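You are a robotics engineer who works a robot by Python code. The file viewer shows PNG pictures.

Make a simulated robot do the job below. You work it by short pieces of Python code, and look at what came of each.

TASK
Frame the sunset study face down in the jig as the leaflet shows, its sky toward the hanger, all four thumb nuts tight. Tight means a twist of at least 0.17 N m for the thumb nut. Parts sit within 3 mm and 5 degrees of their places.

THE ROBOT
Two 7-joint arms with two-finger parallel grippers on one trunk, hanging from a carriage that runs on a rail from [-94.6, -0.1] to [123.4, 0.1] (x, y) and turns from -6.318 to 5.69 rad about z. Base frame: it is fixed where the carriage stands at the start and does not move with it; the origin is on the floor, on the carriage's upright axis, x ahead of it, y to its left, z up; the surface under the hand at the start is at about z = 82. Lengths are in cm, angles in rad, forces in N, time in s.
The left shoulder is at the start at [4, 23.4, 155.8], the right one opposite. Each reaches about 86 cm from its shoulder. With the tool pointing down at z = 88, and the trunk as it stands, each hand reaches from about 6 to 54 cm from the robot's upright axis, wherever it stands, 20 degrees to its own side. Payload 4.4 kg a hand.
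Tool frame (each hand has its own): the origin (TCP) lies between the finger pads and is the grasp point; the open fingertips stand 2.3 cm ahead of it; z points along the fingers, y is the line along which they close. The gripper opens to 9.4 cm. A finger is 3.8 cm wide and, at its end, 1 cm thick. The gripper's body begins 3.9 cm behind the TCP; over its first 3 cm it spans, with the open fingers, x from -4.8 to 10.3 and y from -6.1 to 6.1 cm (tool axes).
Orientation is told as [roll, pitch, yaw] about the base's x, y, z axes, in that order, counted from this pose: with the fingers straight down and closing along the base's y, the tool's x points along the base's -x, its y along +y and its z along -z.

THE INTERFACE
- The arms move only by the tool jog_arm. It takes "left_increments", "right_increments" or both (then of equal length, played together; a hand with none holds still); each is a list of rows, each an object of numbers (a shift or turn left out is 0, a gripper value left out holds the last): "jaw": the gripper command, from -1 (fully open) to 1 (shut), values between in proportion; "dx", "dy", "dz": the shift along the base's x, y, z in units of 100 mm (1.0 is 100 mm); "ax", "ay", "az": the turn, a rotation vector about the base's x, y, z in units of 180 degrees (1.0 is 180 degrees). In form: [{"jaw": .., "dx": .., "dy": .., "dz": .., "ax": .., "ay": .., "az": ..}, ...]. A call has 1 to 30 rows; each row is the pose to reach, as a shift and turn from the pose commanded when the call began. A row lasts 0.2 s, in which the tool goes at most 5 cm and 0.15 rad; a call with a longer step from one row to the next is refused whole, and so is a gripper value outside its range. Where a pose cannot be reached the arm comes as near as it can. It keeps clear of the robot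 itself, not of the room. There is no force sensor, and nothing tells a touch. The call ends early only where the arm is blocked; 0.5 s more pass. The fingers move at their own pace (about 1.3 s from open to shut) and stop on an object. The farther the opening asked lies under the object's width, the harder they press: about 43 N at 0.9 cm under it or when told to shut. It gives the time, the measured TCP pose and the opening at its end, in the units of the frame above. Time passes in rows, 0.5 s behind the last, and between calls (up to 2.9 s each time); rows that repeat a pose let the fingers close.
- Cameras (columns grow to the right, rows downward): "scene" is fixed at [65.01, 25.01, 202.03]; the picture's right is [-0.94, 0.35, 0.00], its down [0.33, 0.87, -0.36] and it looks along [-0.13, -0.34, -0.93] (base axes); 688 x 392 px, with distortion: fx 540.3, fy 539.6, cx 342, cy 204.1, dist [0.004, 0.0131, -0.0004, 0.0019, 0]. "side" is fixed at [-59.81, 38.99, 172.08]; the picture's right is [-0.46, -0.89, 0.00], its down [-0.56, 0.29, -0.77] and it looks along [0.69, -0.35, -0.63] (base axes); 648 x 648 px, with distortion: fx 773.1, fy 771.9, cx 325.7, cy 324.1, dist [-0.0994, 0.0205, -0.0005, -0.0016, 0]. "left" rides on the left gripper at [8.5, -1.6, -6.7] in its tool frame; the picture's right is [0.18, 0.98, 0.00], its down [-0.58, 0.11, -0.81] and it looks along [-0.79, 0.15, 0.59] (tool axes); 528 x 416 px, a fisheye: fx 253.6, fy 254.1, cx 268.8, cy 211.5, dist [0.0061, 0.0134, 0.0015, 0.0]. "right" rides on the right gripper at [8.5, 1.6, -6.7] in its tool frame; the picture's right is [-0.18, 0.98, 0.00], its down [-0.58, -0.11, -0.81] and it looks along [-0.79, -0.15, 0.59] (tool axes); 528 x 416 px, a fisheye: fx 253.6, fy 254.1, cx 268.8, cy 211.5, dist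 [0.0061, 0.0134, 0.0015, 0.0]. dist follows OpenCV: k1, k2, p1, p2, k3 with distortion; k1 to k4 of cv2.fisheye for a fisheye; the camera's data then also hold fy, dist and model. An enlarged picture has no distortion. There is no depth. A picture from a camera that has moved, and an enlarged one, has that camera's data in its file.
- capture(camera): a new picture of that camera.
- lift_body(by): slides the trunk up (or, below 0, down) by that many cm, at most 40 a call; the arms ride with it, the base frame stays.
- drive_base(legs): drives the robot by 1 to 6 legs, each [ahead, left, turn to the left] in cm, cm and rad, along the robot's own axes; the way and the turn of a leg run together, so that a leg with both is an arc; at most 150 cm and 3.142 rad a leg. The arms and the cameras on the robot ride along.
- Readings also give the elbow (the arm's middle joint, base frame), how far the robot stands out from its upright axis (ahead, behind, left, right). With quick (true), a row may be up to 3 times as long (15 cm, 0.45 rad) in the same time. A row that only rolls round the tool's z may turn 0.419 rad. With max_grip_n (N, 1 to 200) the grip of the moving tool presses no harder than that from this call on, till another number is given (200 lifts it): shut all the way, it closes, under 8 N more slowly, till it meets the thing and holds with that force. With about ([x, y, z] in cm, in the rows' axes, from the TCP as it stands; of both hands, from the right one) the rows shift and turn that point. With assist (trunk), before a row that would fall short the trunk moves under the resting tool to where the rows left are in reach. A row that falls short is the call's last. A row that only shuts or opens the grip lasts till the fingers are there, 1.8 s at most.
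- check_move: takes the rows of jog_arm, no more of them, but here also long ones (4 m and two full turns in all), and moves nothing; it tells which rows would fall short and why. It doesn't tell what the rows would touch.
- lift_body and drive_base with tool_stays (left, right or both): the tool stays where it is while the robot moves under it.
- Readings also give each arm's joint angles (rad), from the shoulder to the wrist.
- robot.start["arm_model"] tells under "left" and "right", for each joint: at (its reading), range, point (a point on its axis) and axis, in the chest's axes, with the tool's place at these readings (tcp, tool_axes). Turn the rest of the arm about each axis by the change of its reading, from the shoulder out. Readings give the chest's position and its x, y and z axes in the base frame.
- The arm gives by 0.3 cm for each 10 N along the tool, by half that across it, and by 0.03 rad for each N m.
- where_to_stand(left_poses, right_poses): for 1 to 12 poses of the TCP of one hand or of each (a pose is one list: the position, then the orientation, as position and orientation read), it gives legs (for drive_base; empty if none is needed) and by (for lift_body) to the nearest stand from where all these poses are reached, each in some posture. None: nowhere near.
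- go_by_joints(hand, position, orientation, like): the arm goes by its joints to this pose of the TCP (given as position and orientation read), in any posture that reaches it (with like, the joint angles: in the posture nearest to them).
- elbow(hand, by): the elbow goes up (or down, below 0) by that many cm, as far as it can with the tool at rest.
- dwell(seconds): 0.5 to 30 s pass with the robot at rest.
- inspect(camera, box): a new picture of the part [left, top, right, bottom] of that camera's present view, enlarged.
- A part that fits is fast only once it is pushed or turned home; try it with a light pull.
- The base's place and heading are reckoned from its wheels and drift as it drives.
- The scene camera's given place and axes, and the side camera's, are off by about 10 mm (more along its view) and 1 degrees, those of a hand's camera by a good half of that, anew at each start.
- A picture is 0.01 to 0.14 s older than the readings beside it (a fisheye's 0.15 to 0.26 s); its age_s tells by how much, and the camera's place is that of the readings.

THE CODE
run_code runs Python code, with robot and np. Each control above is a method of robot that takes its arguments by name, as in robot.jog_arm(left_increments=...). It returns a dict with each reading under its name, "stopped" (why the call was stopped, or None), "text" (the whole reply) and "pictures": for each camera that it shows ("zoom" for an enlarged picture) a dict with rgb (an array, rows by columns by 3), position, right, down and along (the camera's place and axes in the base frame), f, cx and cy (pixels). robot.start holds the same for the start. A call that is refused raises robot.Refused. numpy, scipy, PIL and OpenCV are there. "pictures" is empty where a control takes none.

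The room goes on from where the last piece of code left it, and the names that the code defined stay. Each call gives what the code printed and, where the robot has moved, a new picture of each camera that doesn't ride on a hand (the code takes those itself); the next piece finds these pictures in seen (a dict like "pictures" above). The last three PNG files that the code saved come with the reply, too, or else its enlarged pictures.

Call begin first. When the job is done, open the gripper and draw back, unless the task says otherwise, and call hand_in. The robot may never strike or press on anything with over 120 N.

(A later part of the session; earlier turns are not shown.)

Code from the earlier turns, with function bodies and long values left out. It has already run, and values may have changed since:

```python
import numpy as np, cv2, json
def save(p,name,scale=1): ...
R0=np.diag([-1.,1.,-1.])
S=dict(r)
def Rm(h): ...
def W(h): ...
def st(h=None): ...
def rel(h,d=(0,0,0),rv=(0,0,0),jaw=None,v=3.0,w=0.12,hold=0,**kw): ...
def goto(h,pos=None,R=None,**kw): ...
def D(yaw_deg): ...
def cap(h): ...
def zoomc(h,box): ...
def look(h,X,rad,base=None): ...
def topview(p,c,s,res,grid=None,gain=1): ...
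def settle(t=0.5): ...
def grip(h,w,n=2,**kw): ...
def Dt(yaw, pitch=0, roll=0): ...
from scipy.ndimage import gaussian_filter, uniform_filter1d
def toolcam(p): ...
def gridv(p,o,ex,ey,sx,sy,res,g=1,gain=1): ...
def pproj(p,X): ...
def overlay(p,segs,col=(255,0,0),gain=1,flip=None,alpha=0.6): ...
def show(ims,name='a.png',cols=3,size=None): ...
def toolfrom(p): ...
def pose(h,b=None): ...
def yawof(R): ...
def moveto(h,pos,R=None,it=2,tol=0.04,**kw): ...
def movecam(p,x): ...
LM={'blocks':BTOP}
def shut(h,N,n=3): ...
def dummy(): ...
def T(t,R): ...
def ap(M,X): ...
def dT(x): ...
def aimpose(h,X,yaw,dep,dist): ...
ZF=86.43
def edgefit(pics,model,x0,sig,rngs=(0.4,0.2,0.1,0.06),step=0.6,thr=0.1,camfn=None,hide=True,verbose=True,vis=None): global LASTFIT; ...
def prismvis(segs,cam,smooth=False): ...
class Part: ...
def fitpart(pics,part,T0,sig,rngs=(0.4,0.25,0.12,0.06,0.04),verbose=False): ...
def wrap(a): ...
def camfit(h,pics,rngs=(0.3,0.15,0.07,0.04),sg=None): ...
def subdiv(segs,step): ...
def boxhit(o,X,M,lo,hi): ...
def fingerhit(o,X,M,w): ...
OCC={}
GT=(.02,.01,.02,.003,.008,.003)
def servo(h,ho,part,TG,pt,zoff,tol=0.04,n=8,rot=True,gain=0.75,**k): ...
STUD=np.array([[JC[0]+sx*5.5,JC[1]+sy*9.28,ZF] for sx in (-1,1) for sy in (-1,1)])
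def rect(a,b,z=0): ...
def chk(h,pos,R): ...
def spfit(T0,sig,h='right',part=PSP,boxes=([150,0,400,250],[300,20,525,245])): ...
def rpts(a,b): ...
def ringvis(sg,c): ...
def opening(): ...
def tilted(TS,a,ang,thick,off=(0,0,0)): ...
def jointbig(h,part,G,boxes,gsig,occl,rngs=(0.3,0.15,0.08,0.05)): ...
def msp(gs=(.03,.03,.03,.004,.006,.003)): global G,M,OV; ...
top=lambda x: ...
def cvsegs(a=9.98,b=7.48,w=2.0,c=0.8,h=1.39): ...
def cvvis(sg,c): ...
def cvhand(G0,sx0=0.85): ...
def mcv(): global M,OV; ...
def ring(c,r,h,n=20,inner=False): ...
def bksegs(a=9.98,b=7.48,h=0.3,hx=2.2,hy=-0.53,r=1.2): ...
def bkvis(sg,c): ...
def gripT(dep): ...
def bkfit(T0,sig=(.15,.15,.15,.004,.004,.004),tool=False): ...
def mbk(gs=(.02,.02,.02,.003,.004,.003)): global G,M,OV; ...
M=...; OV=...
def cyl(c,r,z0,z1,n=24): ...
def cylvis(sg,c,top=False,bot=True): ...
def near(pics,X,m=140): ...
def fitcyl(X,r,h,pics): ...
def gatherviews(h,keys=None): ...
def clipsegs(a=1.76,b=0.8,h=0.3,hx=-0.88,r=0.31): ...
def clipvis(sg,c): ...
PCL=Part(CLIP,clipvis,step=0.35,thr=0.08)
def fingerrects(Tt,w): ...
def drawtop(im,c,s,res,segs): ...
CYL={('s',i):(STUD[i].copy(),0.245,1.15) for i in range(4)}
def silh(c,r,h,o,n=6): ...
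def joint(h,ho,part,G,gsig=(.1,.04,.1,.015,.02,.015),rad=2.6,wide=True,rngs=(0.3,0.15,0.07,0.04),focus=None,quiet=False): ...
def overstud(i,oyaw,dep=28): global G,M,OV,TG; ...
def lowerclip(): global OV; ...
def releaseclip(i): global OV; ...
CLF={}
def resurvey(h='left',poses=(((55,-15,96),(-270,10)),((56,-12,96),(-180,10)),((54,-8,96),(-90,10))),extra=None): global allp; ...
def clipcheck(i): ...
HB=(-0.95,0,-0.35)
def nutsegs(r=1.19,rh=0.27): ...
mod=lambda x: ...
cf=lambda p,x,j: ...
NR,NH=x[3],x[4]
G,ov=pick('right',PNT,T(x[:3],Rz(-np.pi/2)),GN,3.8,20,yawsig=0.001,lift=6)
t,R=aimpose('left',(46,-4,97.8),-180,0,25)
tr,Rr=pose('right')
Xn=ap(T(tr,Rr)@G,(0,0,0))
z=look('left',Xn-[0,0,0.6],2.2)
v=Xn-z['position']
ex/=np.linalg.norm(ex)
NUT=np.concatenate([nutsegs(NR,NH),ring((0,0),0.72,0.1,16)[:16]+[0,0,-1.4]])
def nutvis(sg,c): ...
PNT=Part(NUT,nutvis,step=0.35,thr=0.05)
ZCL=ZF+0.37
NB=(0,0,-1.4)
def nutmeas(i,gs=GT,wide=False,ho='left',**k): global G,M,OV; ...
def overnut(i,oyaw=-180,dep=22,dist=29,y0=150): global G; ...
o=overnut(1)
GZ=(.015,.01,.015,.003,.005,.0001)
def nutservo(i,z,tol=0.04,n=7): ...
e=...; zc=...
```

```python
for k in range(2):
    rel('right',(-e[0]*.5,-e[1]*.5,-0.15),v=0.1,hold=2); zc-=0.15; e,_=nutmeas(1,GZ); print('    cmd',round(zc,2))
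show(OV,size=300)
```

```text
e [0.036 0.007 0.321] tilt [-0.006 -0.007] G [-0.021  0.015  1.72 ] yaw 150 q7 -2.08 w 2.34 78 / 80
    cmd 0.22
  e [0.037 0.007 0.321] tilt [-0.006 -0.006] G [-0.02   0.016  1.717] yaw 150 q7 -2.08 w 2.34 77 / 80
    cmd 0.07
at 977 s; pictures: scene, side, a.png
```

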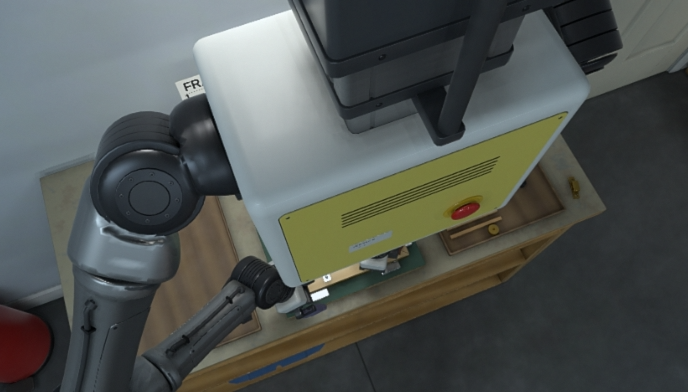

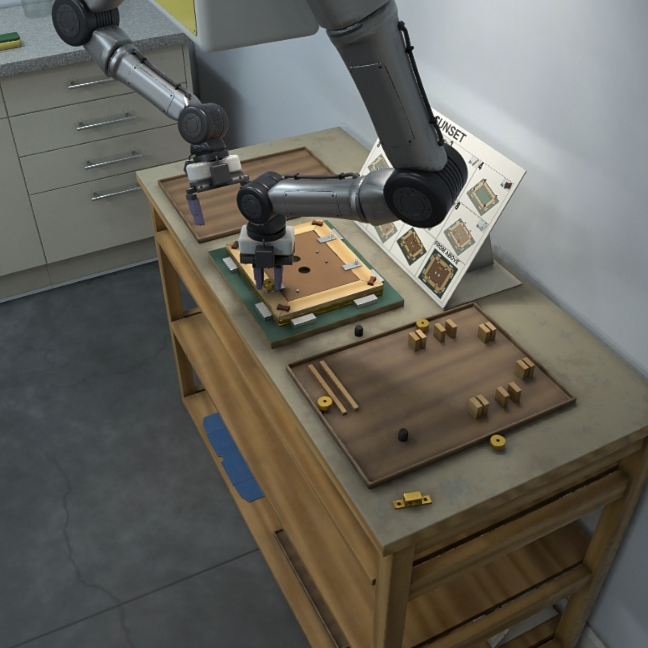

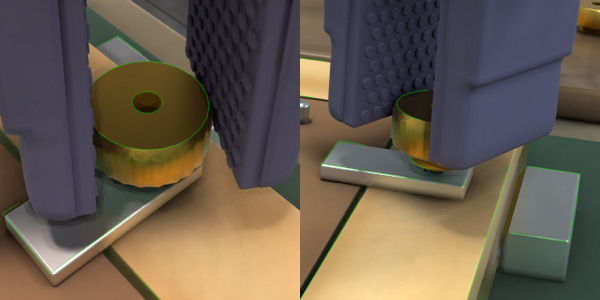

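```python
def knurl(h='right',n=24):
    """strip of the nut's rim as seen by the holding camera, unrolled in the tool frame"""
    b=cap(h); tc,Rc=toolfrom(b); z=toolcam(look(h,ap(T(tc,Rc)@G,(0.6,0,-0.6)),1.7,b))
    a=np.radians(np.linspace(-50,50,400)); zz=np.linspace(0.3,1.25,60); c=G[:3,3]
    X=np.stack([c[0]+1.23*np.cos(a)[None]+0*zz[:,None],c[1]+1.23*np.sin(a)[None]+0*zz[:,None],c[2]+zz[:,None]+0*a[None]],-1)
    uv=pproj(z,X.reshape(-1,3)).reshape(60,400,2).astype(np.float32); return cv2.remap(z['rgb'],uv[...,0],uv[...,1],cv2.INTER_CUBIC)
ks=[knurl()]
for k in range(4):
    rel('right',(0,0,-0.02),(0,0,-np.radians(75)),w=0.12,hold=2); e,_=nutmeas(1,GZ,wide=False); ks.append(knurl())
    if e[2]<0.06: break
save(np.clip(np.vstack(ks)*1.6,0,255).astype(np.uint8),'b.png',1.5); show(OV,size=300)
```

```text
e [ 0.054 -0.066  0.401] tilt [-0.006  0.005] G [-0.024  0.016  1.711] yaw 75 q7 -1.16 w 2.34 69 / 73
  e [0.011 0.006 0.273] tilt [0.    0.003] G [-0.028  0.013  1.706] yaw -0 q7 -0.24 w 2.34 94 / 96
  e [0.077 0.038 0.28 ] tilt [ 0.001 -0.002] G [-0.034  0.013  1.7  ] yaw -75 q7 0.67 w 2.34 64 / 68
  e [-0.023 -0.024  0.23 ] tilt [-0.006 -0.003] G [-0.037  0.013  1.691] yaw -150 q7 1.51 w 2.34 91 / 98
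at 988 s; pictures: scene, side, b.png, a.png
```

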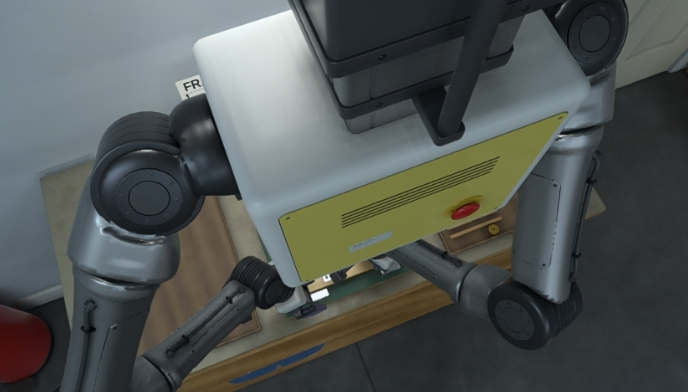

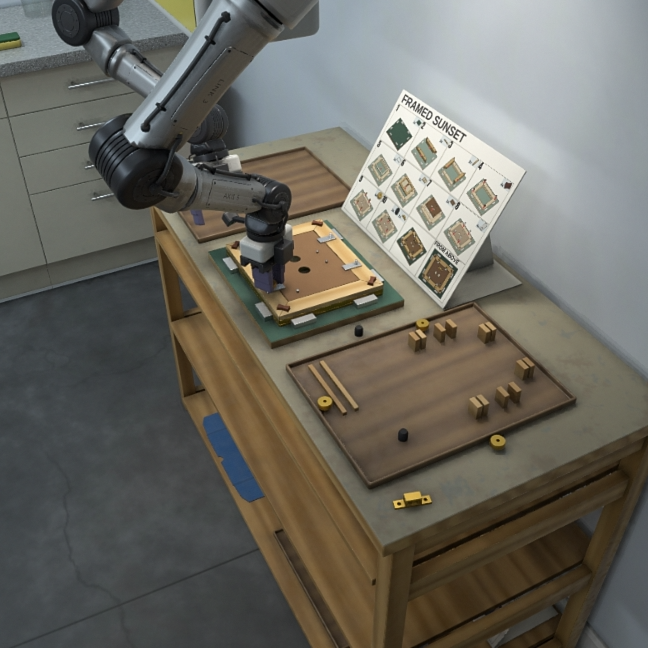

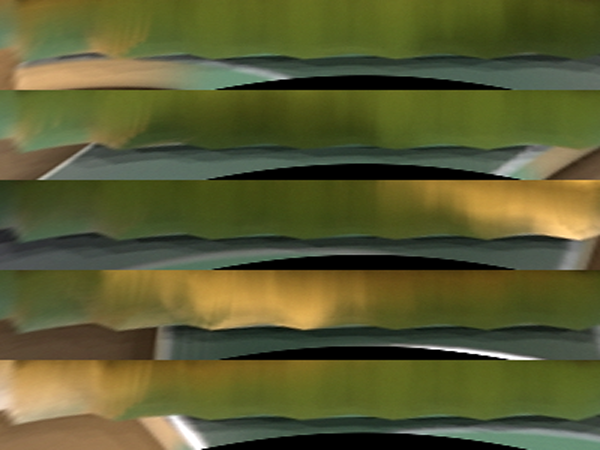

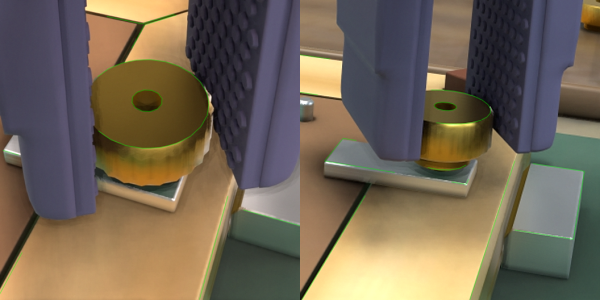

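```python
def nutrel(G0,sig=(.15,.15,.1,.004,.004,.0001)):
    b=cap('right'); tc,Rc=toolfrom(b); z=toolcam(look('right',ap(T(tc,Rc)@G0,(0,0,-0.4)),2.2,b))
    Gn,ov=fitpart([z],Part(NUT[:36],step=0.35,thr=0.05),G0,sig,rngs=(0.35,0.2,0.1,0.05)); return Gn,Rc,ov
def regrip(back,N=20,up=0.0,gz=1.62):
    global G,OV
    if up: rel('right',(0,0,up),hold=1)
    grip('right',3.7,n=3,max_grip_n=N); settle()
    rel('right',(0,0,0.15),(0,0,np.radians(back)),w=0.2 if False else 0.145,hold=2)
    G0=T((0,0,gz+0.15),R0)
    for k in range(4):
        Gn,Rc,OV=nutrel(G0); d=Gn[:3,3]-[0,0,gz]; ok=LASTFIT['inl']>0.7*LASTFIT['n']
        if not ok: show(OV); raise RuntimeError('nut fit')
        if np.abs(d[:2]).max()<0.06 and abs(d[2])<0.12: break
        if k<3: rel('right',Rc@d*0.85,hold=2); G0=T((0,0,gz),R0)
    shut('right',N); G,_,OV=nutrel(T(Gn[:3,3]*[1,0,1],R0),(.05,.03,.05,.004,.004,.0001)); print(' regrip',d,'G',G[:3,3],'w',W('right'),'elbow',S['right_elbow'])
def stroke(i,steps,pitch=0.1):
    ks=[knurl()]
    for a in steps:
        r=rel('right',(0,0,-pitch*a/360),(0,0,-np.radians(a)),w=0.12,hold=2); e,_=nutmeas(i,GZ); ks.append(knurl())
        if r.get('stopped'): break
    save(np.clip(np.vstack(ks)*1.6,0,255).astype(np.uint8),'b.png',1.2); return e
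regrip(300,up=0.2); e,_=nutmeas(1,GZ)
e=stroke(1,[97.5,97.5,97.5]); show(OV,size=300)
```

```text
regrip [ 0.014  0.038 -0.005] G [0.007 0.006 1.618] w 2.32 elbow [22.47, -17.85, 118.46]
  e [0.033 0.025 0.262] tilt [-0.001  0.   ] G [0.005 0.009 1.615] yaw 150 q7 -2.08 w 2.32 71 / 75
  e [-0.078 -0.005  0.236] tilt [ 0.002 -0.001] G [0.005 0.01  1.614] yaw 52 q7 -0.89 w 2.32 68 / 78
  e [-0.085  0.098  0.162] tilt [-0.002  0.   ] G [0.005 0.009 1.612] yaw -45 q7 0.31 w 2.32 62 / 64
  e [0.012 0.009 0.208] tilt [-0.005 -0.002] G [-0.     0.011  1.606] yaw -143 q7 1.44 w 2.32 76 / 81
at 1013 s; pictures: scene, side, b.png, a.png
```

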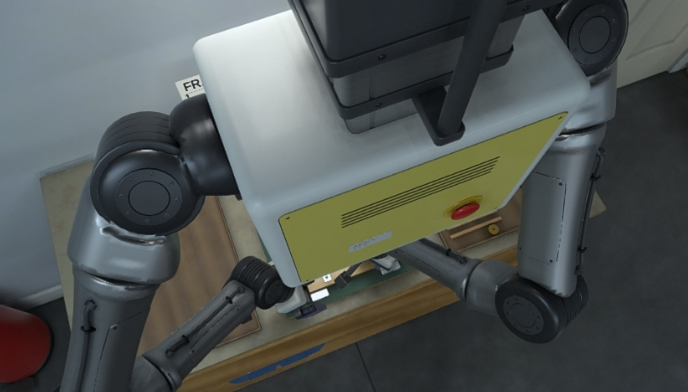

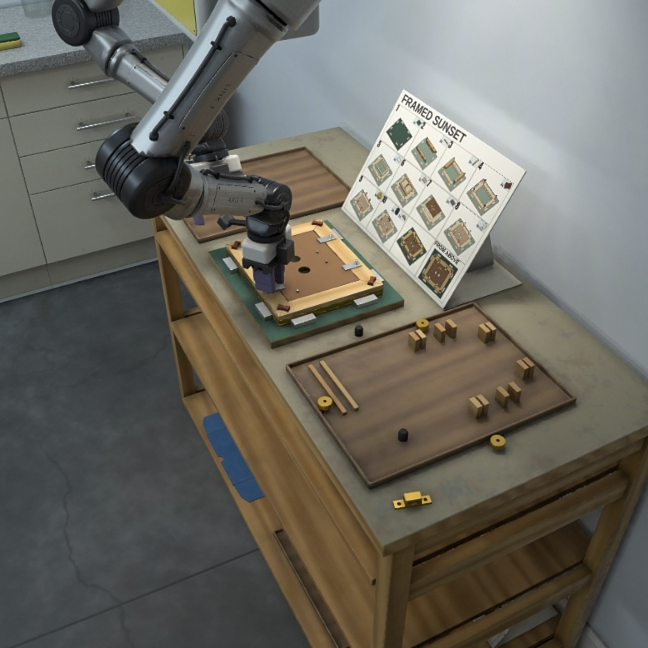

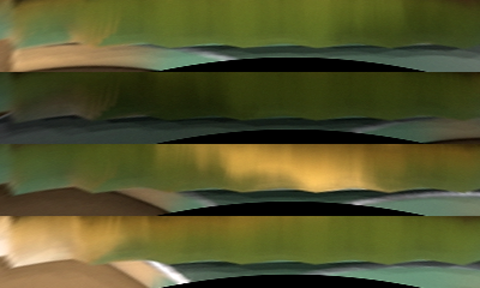

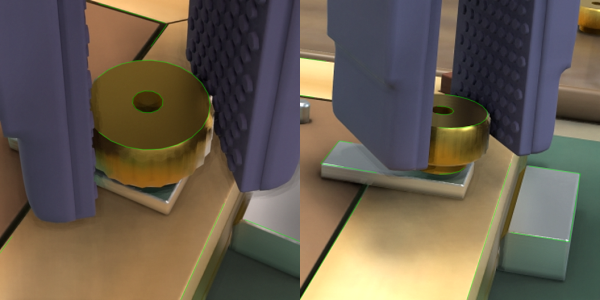

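```python
def kphase(k):
    im=np.sqrt(k.astype(np.float32)+5); g=np.linalg.norm(gaussian_filter(im,(1.0,2.0,0),order=(1,0,0)),axis=2)
    band=g[30:46,100:380]; w=band**3; pos=(w*np.arange(16)[:,None]).sum(0)/w.sum(0)
    pos=pos-gaussian_filter(pos,30); a=np.linspace(-50,50,400)[100:380]
    c=(np.clip(pos,-2.5,2.5)*np.hanning(280)*np.exp(-2j*np.pi*a/15)).sum()/np.hanning(280).sum()*2
    return -np.angle(c)/(2*np.pi)*15,abs(c)
def stroke(i,steps,pitch=0.08,measure=True):
    ks=[knurl()]; p0,a0=kphase(ks[0]); print('   phase %.1f amp %.1f'%(p0,a0)); slip=0
    for a in steps:
        r=rel('right',(0,0,-pitch*a/360),(0,0,-np.radians(a)),w=0.12,hold=2)
        ks.append(knurl()); p,am=kphase(ks[-1]); slip=(p-p0+7.5)%15-7.5; print('   turn',a,'phase %.1f amp %.1f slip %.1f'%(p,am,slip))
        if measure: nutmeas(i,GZ)
        if r.get('stopped') or abs(slip)>2.5: break
    save(np.clip(np.vstack(ks)*1.6,0,255).astype(np.uint8),'b.png',1.2); return slip
regrip(292.5); rel('right',(0,0,-0.08),hold=1); e,_=nutmeas(1,GZ)
s=stroke(1,[97.5,97.5,97.5]); show(OV,size=300)
```

```text
regrip [ 0.036 -0.045  0.11 ] G [0.023 0.009 1.733] w 2.36 elbow [22.11, -17.92, 118.38]
  e [-0.019 -0.001  0.206] tilt [-0.005  0.002] G [0.025 0.009 1.735] yaw 150 q7 -2.08 w 2.36 80 / 86
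   phase -5.3 amp 0.9
   turn 97.5 phase -5.8 amp 1.1 slip -0.5
  e [ 0.125 -0.03   0.238] tilt [0.002 0.003] G [0.02  0.01  1.736] yaw 52 q7 -0.89 w 2.36 74 / 77
   turn 97.5 phase -5.9 amp 1.0 slip -0.6
  e [-0.079  0.014  0.13 ] tilt [0.001 0.   ] G [0.01  0.006 1.724] yaw -45 q7 0.32 w 2.36 60 / 64
   turn 97.5 phase -3.4 amp 1.2 slip 1.8
  e [-0.035  0.022  0.14 ] tilt [-0.004 -0.002] G [0.    0.008 1.715] yaw -143 q7 1.44 w 2.35 82 / 84
at 1037 s; pictures: scene, side, b.png, a.png
```

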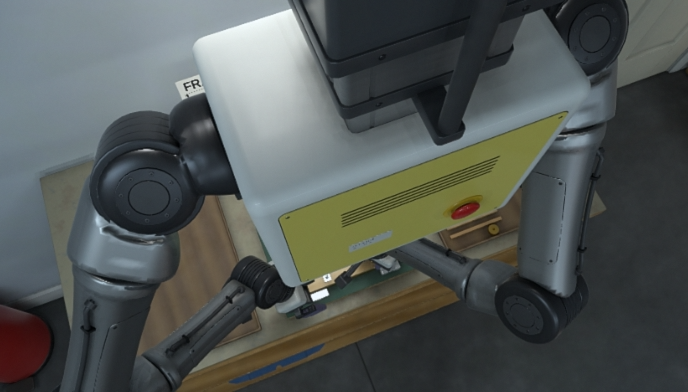

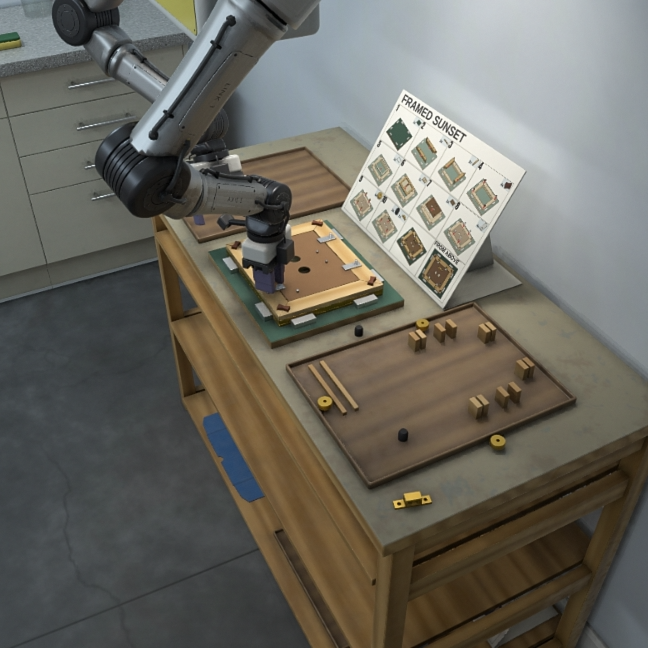

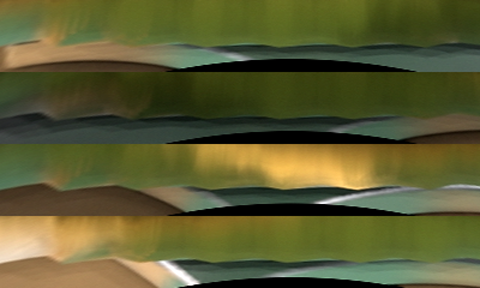

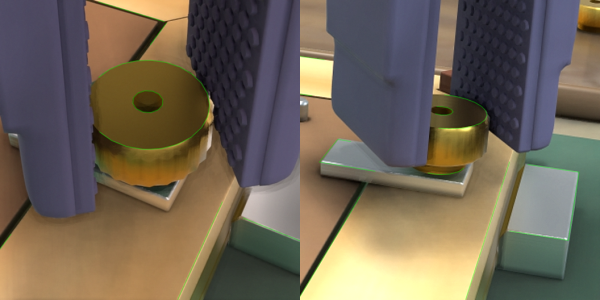

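```python
regrip(292.5); rel('right',(0,0,-0.08),hold=1); e,_=nutmeas(1,GZ)
s=stroke(1,[97.5,97.5,52.5,37.5],measure=False); e,_=nutmeas(1,GZ); o=OV
show(OV,size=300)
```

```text
regrip [-0.004  0.013  0.049] G [-0.004  0.015  1.678] w 2.41 elbow [22.2, -17.66, 118.19]
  e [ 0.029 -0.002  0.139] tilt [-0.005 -0.001] G [-0.003  0.016  1.676] yaw 150 q7 -2.08 w 2.41 80 / 87
   phase 2.1 amp 1.2
   turn 97.5 phase 3.8 amp 1.2 slip 1.6
   turn 97.5 phase 3.3 amp 0.9 slip 1.2
   turn 52.5 phase 2.4 amp 0.9 slip 0.2
   turn 37.5 phase 2.2 amp 0.5 slip 0.1
  e [-0.164 -0.012  0.037] tilt [-0.    -0.002] G [-0.01   0.016  1.67 ] yaw -136 q7 1.35 w 2.41 76 / 81
at 1061 s; pictures: scene, side, b.png, a.png
```

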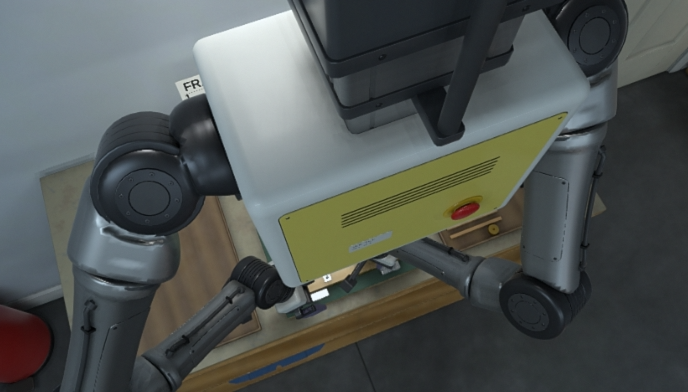

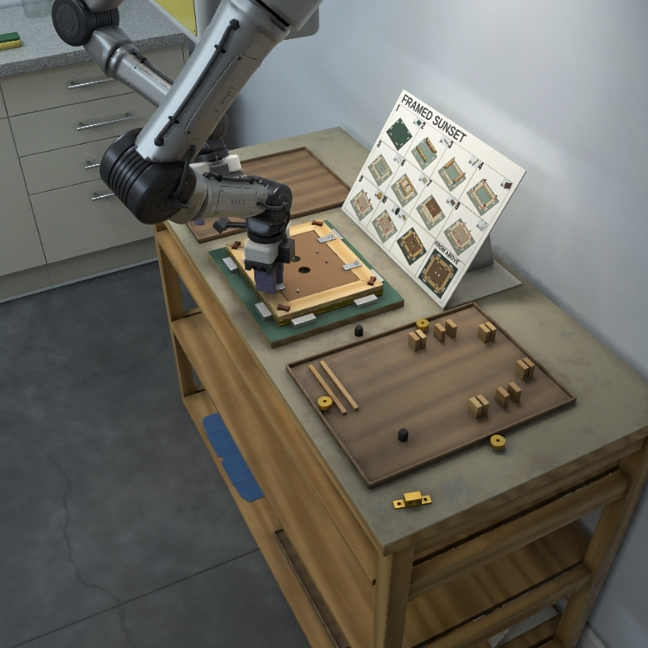

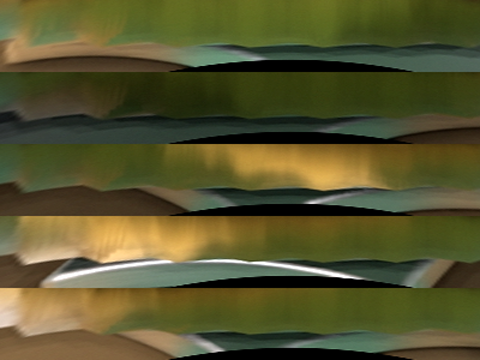

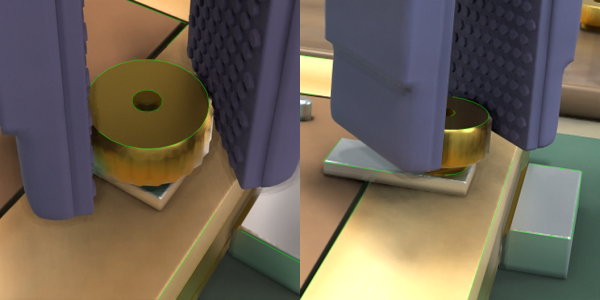

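```python
PCT=Part(PCL.segs,lambda sg,c:clipvis(sg,c)&np.r_[np.ones(12,bool),np.zeros(36,bool)]&np.r_[1,1,1,1,1,1,1,1,0,0,0,0,np.zeros(36)].astype(bool),step=0.3,thr=0.08)
def clipyaw(i,h='left'):
    z=look(h,CLF[i][:3,3],3.0); tr,Rr=pose('right'); Tt=T(tr,Rr); Ps,pi=subdiv(PCL.segs[:8],0.3); T0=CLF[i]
    mod=lambda x:ap(T0@dT(x),Ps); Nn=T(np.r_[STUD[i][:2],ZCL],np.eye(3))
    def vis(p,x):
        o=p['position']; Pw=mod(x); v=prismvis(ap(T0@dT(x),PCL.segs[:12]),o)[:8][pi]
        for k in (0,1): v&=~fingerhit(o,Pw[:,k],Tt,W('right'))&~boxhit(o,Pw[:,k],Nn,(-1.2,-1.2,0.3),(1.2,1.2,1.5))&~boxhit(o,Pw[:,k],Nn,(-.72,-.72,0),(.72,.72,.4))
        return v
    x=edgefit([z],mod,np.zeros(6),[.15,.15,.03,.003,.003,.1],vis=vis,step=99,thr=0.08,rngs=(0.3,0.15,0.07),verbose=False)
    M=T0@dT(x); return np.degrees(wrap(np.arctan2(M[1,0],M[0,0])-np.radians(90 if i in (0,2) else -90))),LASTFIT['inl'],overlay(z,mod(x)[vis(z,x)],col=(0,255,0),gain=1.3)
def fine(i,n,a=22.5,stop=2.8):
    ks=[knurl()]; p0,a0=kphase(ks[0]); y0=yawof(pose('right')[1]); c=0; hit=False
    for k in range(n):
        r=rel('right',(0,0,-0.08*a/360),(0,0,-np.radians(a)),w=0.1,hold=2); c+=a
        ks.append(knurl()); p,am=kphase(ks[-1]); slip=(p-p0+7.5)%15-7.5; lag=wrap(yawof(pose('right')[1])-y0+np.radians(c)); cy,ninl,ov=clipyaw(i)
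        print('  %5.1f slip %5.1f amp %.1f lag %.4f clip %.1f (%d) w %.2f'%(c,slip,am,lag,cy,ninl,W('right')))
        if r.get('stopped') or abs(slip)>stop or abs(cy)>4 and ninl>8 or lag>0.012: hit=True; break
    save(np.clip(np.vstack(ks[-5:])*1.6,0,255).astype(np.uint8),'b.png',1.2); show([ov],size=350); return hit
regrip(285); rel('right',(0,0,-0.08),hold=1); e,_=nutmeas(1,GZ)
fine(1,13)
```

```text
regrip [0.021 0.058 0.007] G [0.025 0.011 1.627] w 2.35 elbow [22.32, -18.05, 118.46]
  e [-0.024  0.014  0.075] tilt [-0.001  0.   ] G [0.028 0.011 1.627] yaw 150 q7 -2.07 w 2.35 72 / 74
   22.5 slip  -1.0 amp 1.1 lag 0.0033 clip 0.1 (26) w 2.33
   45.0 slip  -1.4 amp 1.6 lag 0.0031 clip 0.0 (23) w 2.33
   67.5 slip  -1.4 amp 1.6 lag 0.0032 clip 0.4 (26) w 2.33
   90.0 slip   0.4 amp 1.1 lag 0.0018 clip 0.5 (21) w 2.33
  112.5 slip   0.0 amp 1.1 lag 0.0020 clip 2.0 (26) w 2.33
  135.0 slip  -2.0 amp 1.2 lag 0.0020 clip 1.2 (28) w 2.33
  157.5 slip  -2.9 amp 1.1 lag 0.0019 clip 1.5 (26) w 2.33
at 1083 s; pictures: scene, side, b.png, a.png
```

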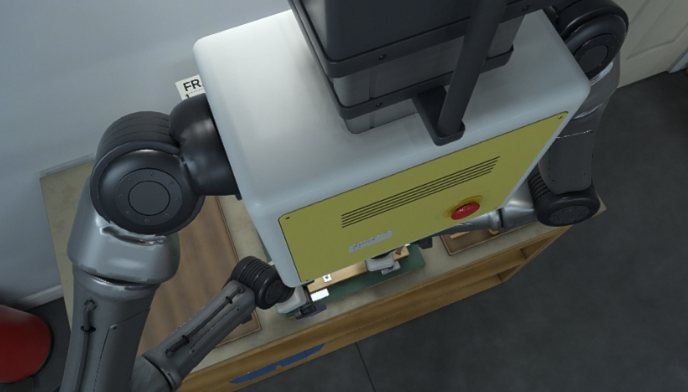

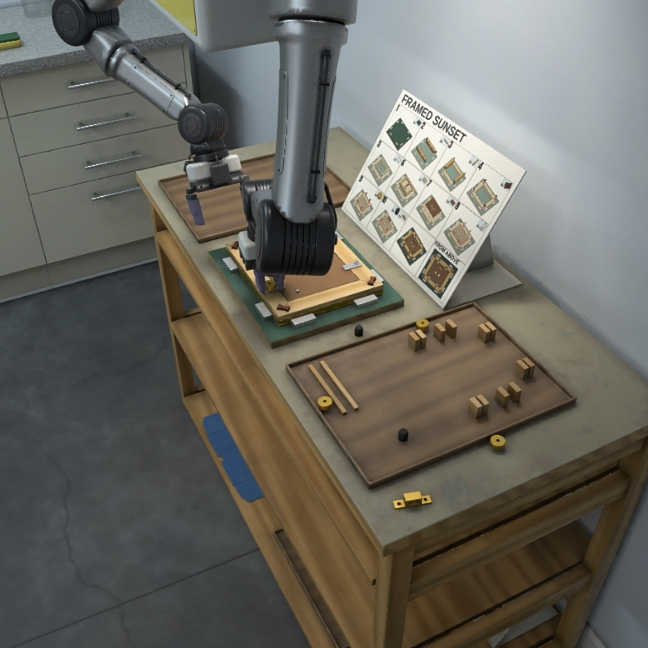

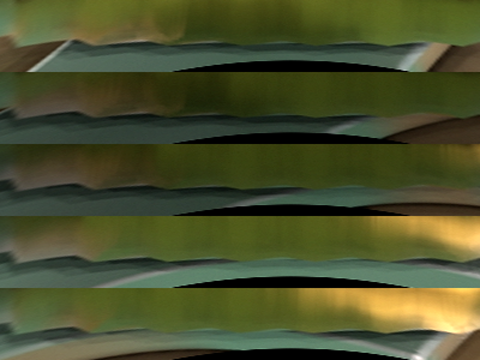

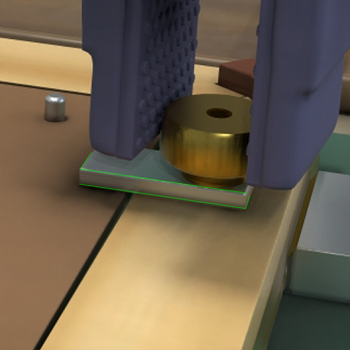

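```python
def fine(i,n,a=22.5,stop=3.2,lagmax=0.009):
    ks=[knurl()]; p0,a0=kphase(ks[0]); y0=yawof(pose('right')[1]); c=0; hit=False
    for k in range(n):
        r=rel('right',(0,0,-0.08*a/360),(0,0,-np.radians(a)),w=0.1,hold=2); c+=a
        ks.append(knurl()); p,am=kphase(ks[-1]); slip=(p-p0+7.5)%15-7.5; p0=p; lag=wrap(yawof(pose('right')[1])-y0+np.radians(c)); cy,ninl,ov=clipyaw(i)
        print('  %5.1f slip %5.1f amp %.1f lag %.4f clip %.1f (%d) w %.2f'%(c,slip,am,lag,cy,ninl,W('right')))
        if r.get('stopped') or abs(slip)>stop or abs(cy)>4 and ninl>8 or lag>lagmax: hit=True; break
    save(np.clip(np.vstack(ks[-5:])*1.6,0,255).astype(np.uint8),'b.png',1.2); show([ov],size=350); return hit
hit=fine(1,7); e,_=nutmeas(1,GZ)
```

```text
22.5 slip   2.8 amp 0.7 lag 0.0004 clip 0.5 (19) w 2.33
   45.0 slip  -6.3 amp 0.6 lag 0.0011 clip -1.1 (29) w 2.33
  e [0.08  0.086 0.11 ] tilt [ 0.001 -0.001] G [0.006 0.01  1.604] yaw -53 q7 0.41 w 2.33 52 / 56
at 1086 s; pictures: scene, side, b.png, a.png
```

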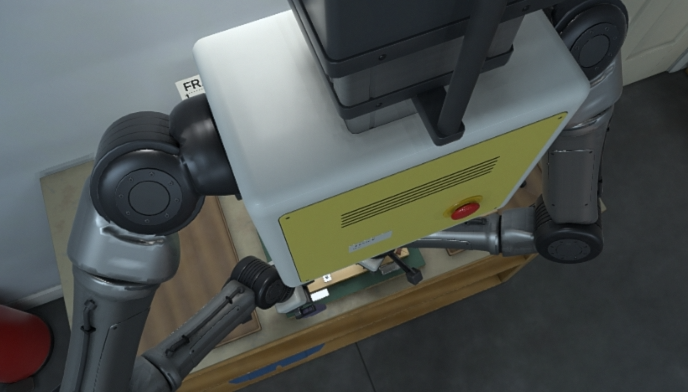

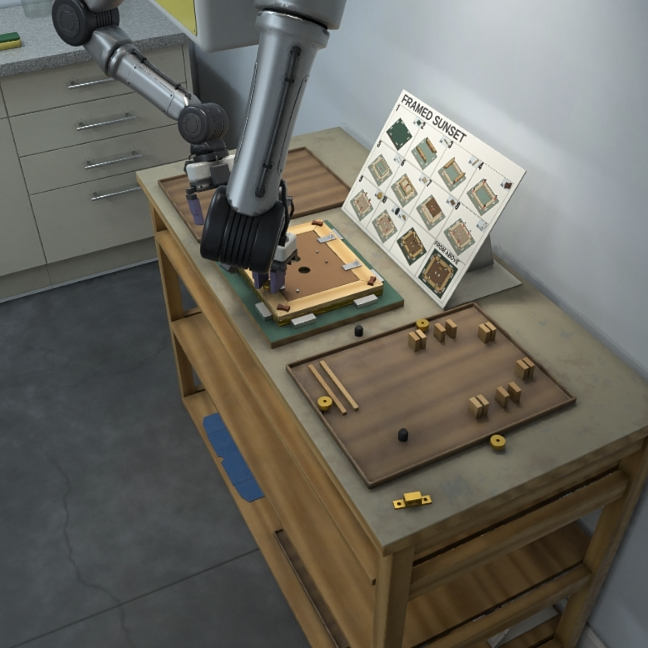

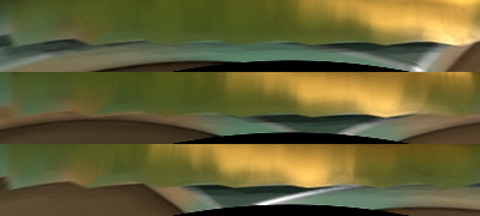

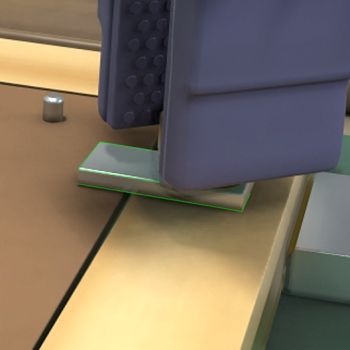

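```python
def kphase(k):
    im=gaussian_filter(k.astype(np.float32),(0.7,2,0)); f=im[...,2]/(im.sum(2)+8)
    g=np.maximum(np.gradient(f,axis=0),0)[28:48,90:390]; top=f[26:30,90:390].mean(0); F=f[28:48,90:390]
    pos=np.zeros(300)
    for j in range(300):
        t=top[j]+0.035; kk=np.argmax(F[:,j]>t)
        pos[j]=kk-1+(t-F[kk-1,j])/(F[kk,j]-F[kk-1,j]) if kk>0 else np.nan
    ok=np.isfinite(pos); pos[~ok]=np.nanmedian(pos); pos=np.clip(pos-gaussian_filter(pos,30),-3,3); a=np.linspace(-50,50,400)[90:390]; w=np.hanning(300)**0.5*ok
    c=(pos*w*np.exp(-2j*np.pi*a/15)).sum()/w.sum()*2
    return -np.angle(c)/(2*np.pi)*15,abs(c)
hit=fine(1,5,stop=4.5); e,_=nutmeas(1,GZ)
```

```text
22.5 slip  -1.0 amp 1.4 lag -0.0027 clip -1.0 (26) w 2.33
   45.0 slip  -0.4 amp 1.3 lag -0.0008 clip -0.8 (22) w 2.33
   67.5 slip  -1.8 amp 1.4 lag -0.0012 clip -0.8 (22) w 2.33
   90.0 slip  -0.1 amp 1.5 lag 0.0032 clip -1.1 (18) w 2.33
  112.5 slip  -6.5 amp 0.1 lag -0.0012 clip -1.8 (26) w 2.36
  e [0.002 0.011 0.024] tilt [-0.001 -0.002] G [-0.022  0.014  1.579] yaw -165 q7 1.80 w 2.36 63 / 95
at 1092 s; pictures: scene, side, b.png, a.png
```

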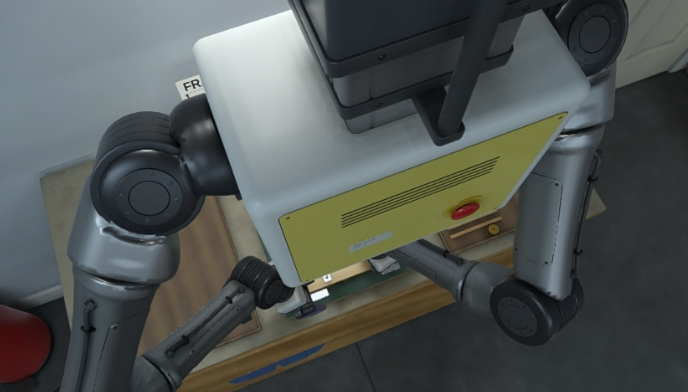

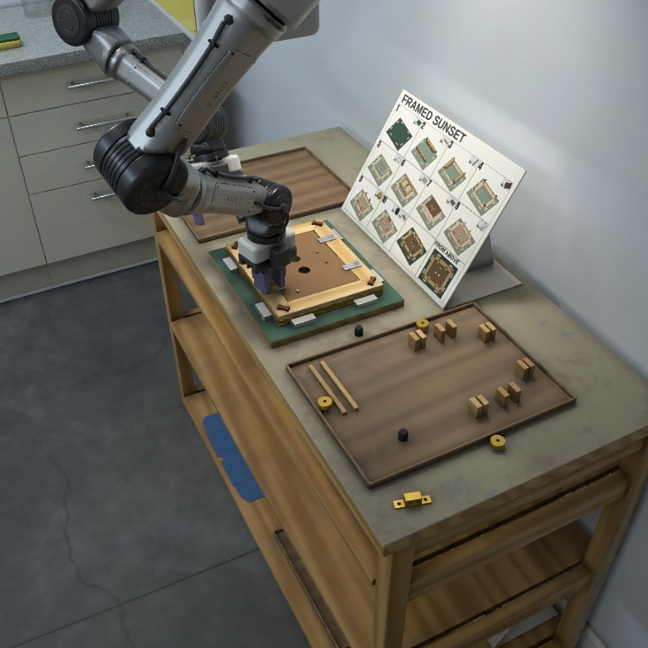

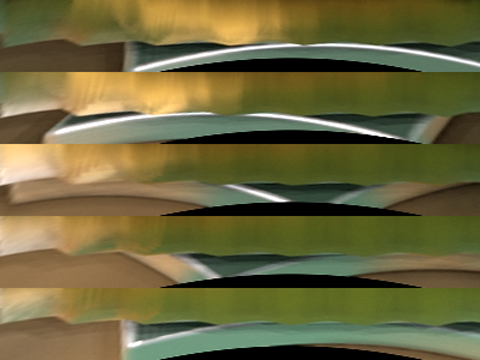

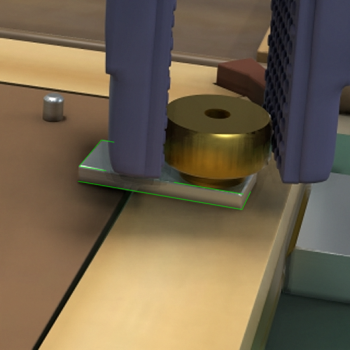

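```python
regrip(240); rel('right',(0,0,-0.08),hold=1); e,_=nutmeas(1,GZ)
hit=fine(1,9,stop=4.5)
```

```text
regrip [ 0.101 -0.021 -0.017] G [0.094 0.013 1.594] w 2.37 elbow [18.84, -10.37, 116.81]
  e [ 0.082 -0.02   0.057] tilt [-0.003  0.001] G [0.094 0.013 1.594] yaw 75 q7 -1.07 w 2.37 57 / 63
   22.5 slip   2.0 amp 1.6 lag 0.0039 clip -1.5 (22) w 2.36
   45.0 slip  -2.8 amp 0.3 lag -0.0005 clip -2.3 (26) w 2.40
   67.5 slip  -4.8 amp 1.4 lag 0.0004 clip -2.4 (27) w 2.38
at 1110 s; pictures: scene, side, b.png, a.png
```

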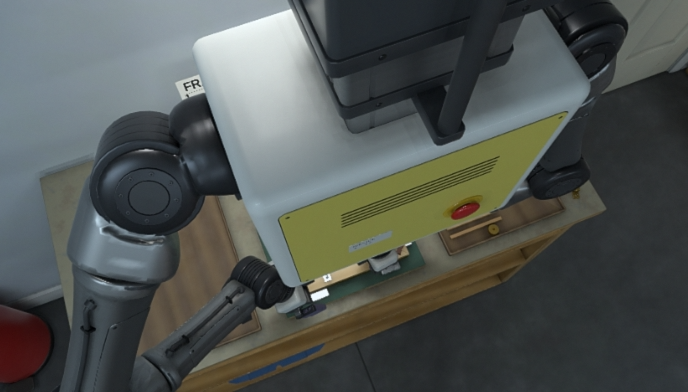

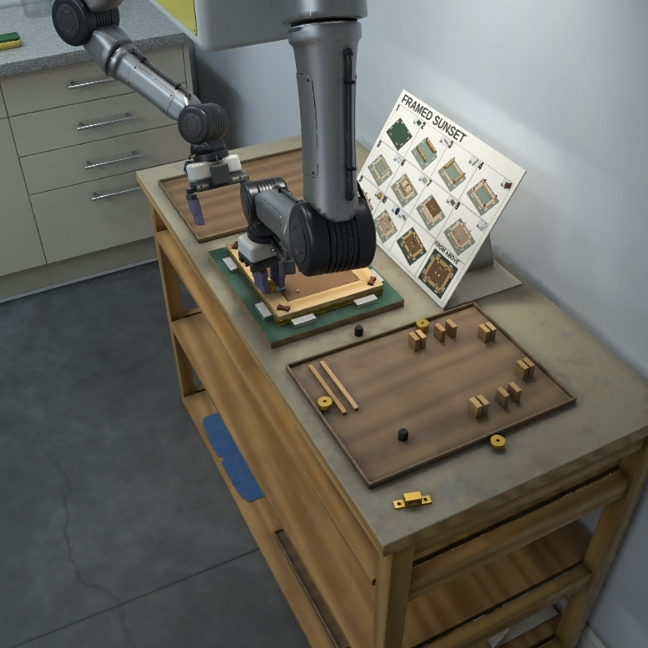

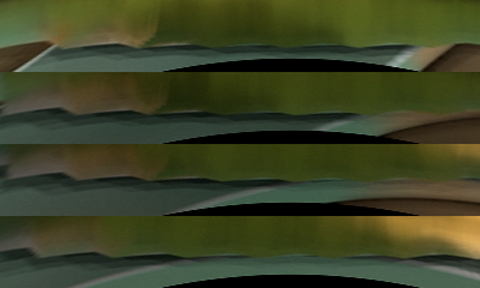

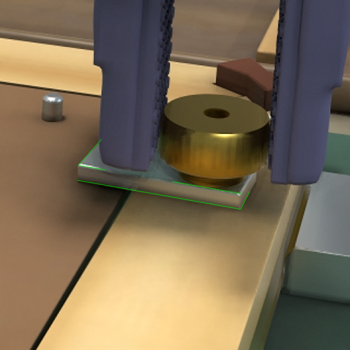

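```python
def sidestrip(i,h='left'):
    c=np.r_[STUD[i][:2],ZCL+1.4]; z=look(h,c-[0,0,0.6],1.6); v=z['position']-c; a0=np.arctan2(v[1],v[0])
    a=a0+np.radians(np.linspace(-60,60,480)); zz=np.linspace(-0.1,1.3,70)
    X=np.stack([c[0]+1.23*np.cos(a)[None]+0*zz[:,None],c[1]+1.23*np.sin(a)[None]+0*zz[:,None],c[2]-zz[:,None]+0*a[None]],-1)
    uv=pproj(z,X.reshape(-1,3)).reshape(70,480,2).astype(np.float32); return cv2.remap(z['rgb'],uv[...,0],uv[...,1],cv2.INTER_CUBIC)
def visyaw(h='right'):
    pics=[zoomc(h,[30,10,280,260]),zoomc(h,[260,10,510,260])]; sg=np.concatenate([LM[k] for k in ('blocks','far','near','mx','px')])
    x=camfit(h,pics,sg=sg); return yawof(toolfrom(movecam(pics[0],x))[1])
rows=[]; y0=visyaw(); c=0
for k in range(5):
    if k: rel('right',(0,0,0),(0,0,-np.radians(4)),hold=2); c+=4
    kk=knurl(); rows.append(np.hstack([sidestrip(1),cv2.resize(kk,(400,70))])); print(c,'lag %.4f'%wrap(visyaw()-y0+np.radians(c)),'phase %.1f amp %.1f'%kphase(kk),W('right'))
save(np.clip(np.vstack(rows)*1.6,0,255).astype(np.uint8),'a.png',1.4)
```

```text
0 lag 0.0000 phase 4.3 amp 1.4 2.38
4 lag -0.0038 phase -6.5 amp 1.4 2.38
8 lag -0.0006 phase -3.6 amp 0.3 2.36
12 lag -0.0019 phase -7.1 amp 1.5 2.36
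16 lag -0.0007 phase -4.4 amp 0.3 2.36
at 1113 s; pictures: scene, side, a.png
```

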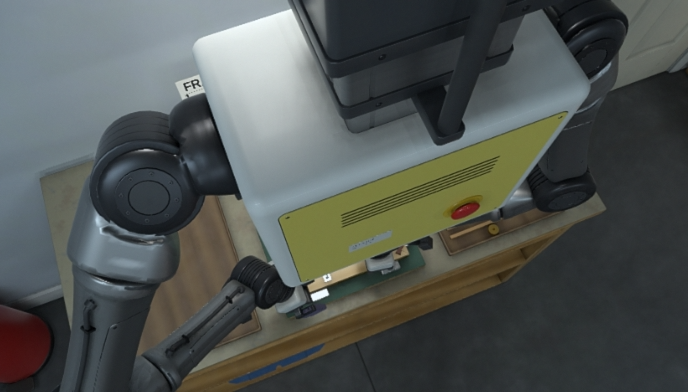

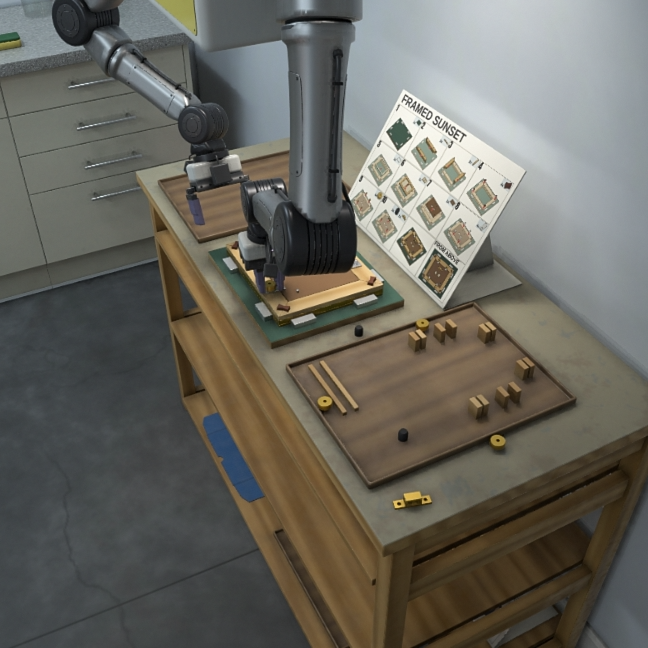

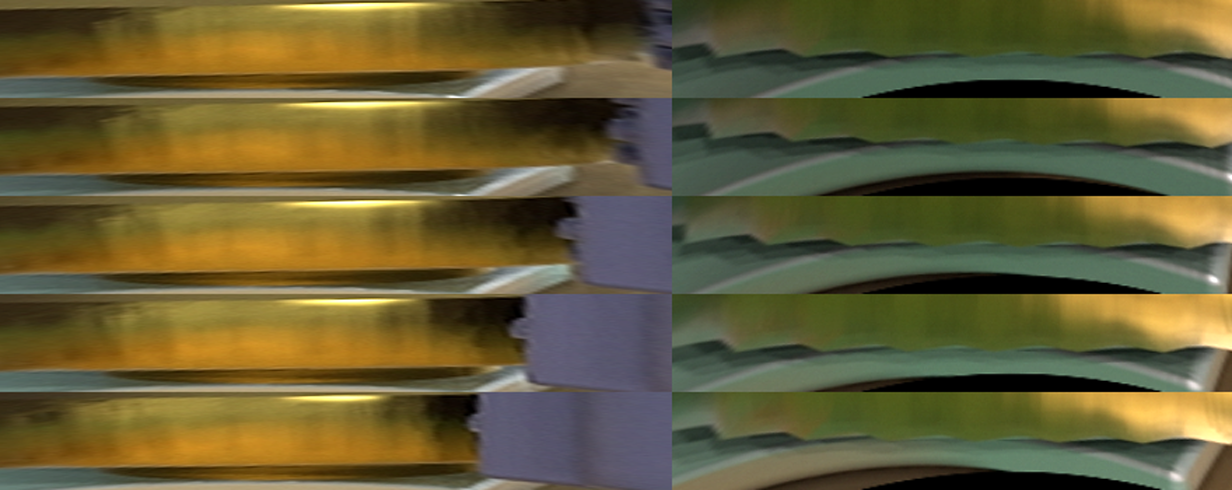

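```python
def relyaw(p1,p2):
    """turn of the camera about the vertical between two enlarged pictures with the same box, by tracking the background"""
    g1=cv2.cvtColor(p1['rgb'],cv2.COLOR_RGB2GRAY);g2=cv2.cvtColor(p2['rgb'],cv2.COLOR_RGB2GRAY)
    return g1,g2
def visyaw2(h='right',n=2):
    return np.mean([visyaw(h) for k in range(n)])
def springtest(N,a=6):
    shut('right',N); ya=visyaw2(); qa=S['right_joint angles'][6]
    rel('right',(0,0,0),(0,0,-np.radians(a)),w=0.05); yb=visyaw2(); qb=S['right_joint angles'][6]; w=W('right')
    settle(1.5); yb2=visyaw2()
    grip('right',3.4,n=3); settle(); yc=visyaw2(); qc=S['right_joint angles'][6]
    print('N',N,'lag in twist %.4f'%wrap(yb-ya+np.radians(a)),'creep %.4f'%wrap(yb-yb2),'spring on release %.4f'%wrap(yb2-yc),'q7',qa,qb,qc,'w',w,'clip',clipyaw(1)[:2])
springtest(20); springtest(20); springtest(30)
dummy()
```

```text
N 20 lag in twist 0.0176 creep 0.0132 spring on release 0.0003 q7 -0.024 0.042 0.045 w 2.35 clip (np.float64(-3.23903106738243), 26)
N 20 lag in twist 0.0110 creep 0.0123 spring on release -0.0005 q7 0.047 0.115 0.117 w 2.4 clip (np.float64(-3.80332924801281), 26)
N 30 lag in twist 0.0193 creep 0.0179 spring on release 0.0004 q7 0.119 0.183 0.185 w 2.39 clip (np.float64(-4.027005769733716), 25)
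at 1131 s; pictures: scene, side, z.png
```

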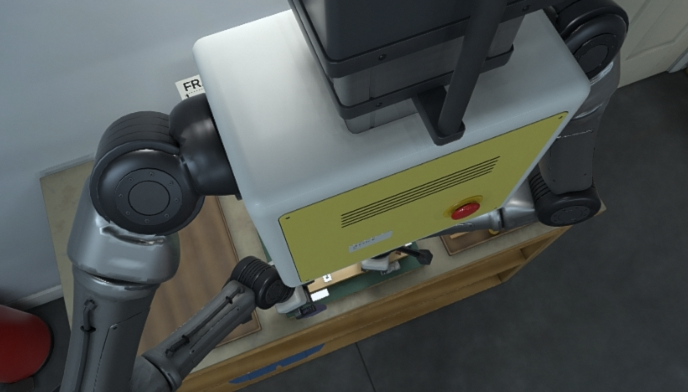

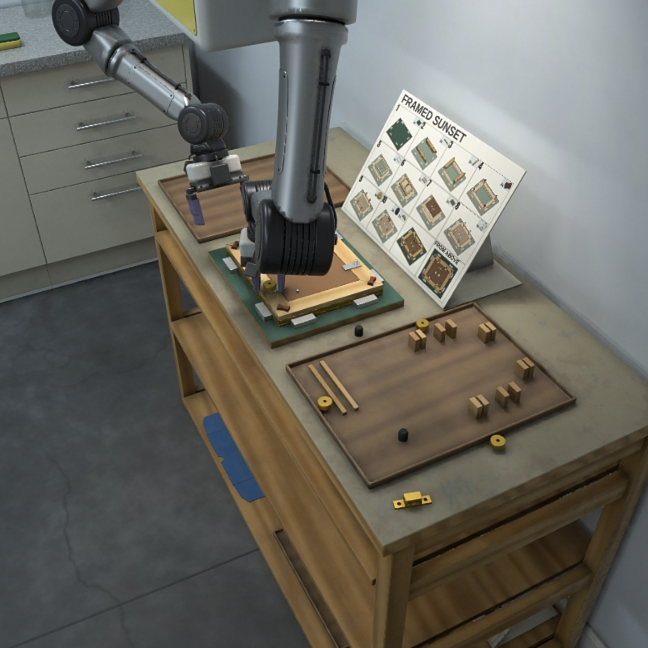

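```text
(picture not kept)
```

```python
for k in range(2):
    ya=visyaw2(); rel('right',(0,0,0),(0,0,-np.radians(6)),w=0.05); yb=visyaw2(); settle(1.5); yb2=visyaw2(); print('open: lag %.4f creep %.4f'%(wrap(yb-ya+np.radians(6)),wrap(yb-yb2)))
rel('right',(0,0,4),v=1,hold=1); grip('right',9.42); goto('right',(48.8,-8,93),Dt(90,25)); settle()
def topclip(i,h='right'):
    z=look(h,CLF[i][:3,3],3.2); w=[zoomc(h,[30,10,280,260]),zoomc(h,[260,10,510,260])]; x=camfit(h,[z]+w,sg=np.concatenate([LM[k] for k in ('blocks','far','near','mx','px')])); z=movecam(z,x)
    Ps,pi=subdiv(PCL.segs[:4],0.3); T0=CLF[i]; mod=lambda x:ap(T0@dT(x),Ps); Nn=T(np.r_[STUD[i][:2],ZCL],np.eye(3))
    def vis(p,x):
        o=p['position']; Pw=mod(x); v=np.ones(len(Ps),bool)
        for k in (0,1): v&=~boxhit(o,Pw[:,k],Nn,(-1.25,-1.25,0.3),(1.25,1.25,1.5))
        return v
    x=edgefit([z],mod,np.zeros(6),[.15,.15,.02,.003,.003,.1],vis=vis,step=99,thr=0.08,rngs=(0.3,0.15,0.07),verbose=False); M=T0@dT(x); CLF[i]=M
    a=np.degrees(wrap(np.arctan2(M[1,0],M[0,0])-np.radians(90 if i in (0,2) else -90))); print('clip',i,'yaw %.2f'%a,'hole',ap(M,HB)-STUD[i],LASTFIT['inl'],'/',LASTFIT['n'])
    return a,topview(z,np.r_[M[:2,3],ZCL],3,70,1,1.2)
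a,im=topclip(1); show([im])
```

```text
open: lag 0.0061 creep 0.0043
open: lag 0.0013 creep 0.0055
clip 1 yaw -5.10 hole [-0.074 -0.022  0.036] 15 / 15
at 1143 s; pictures: scene, side, a.png
```

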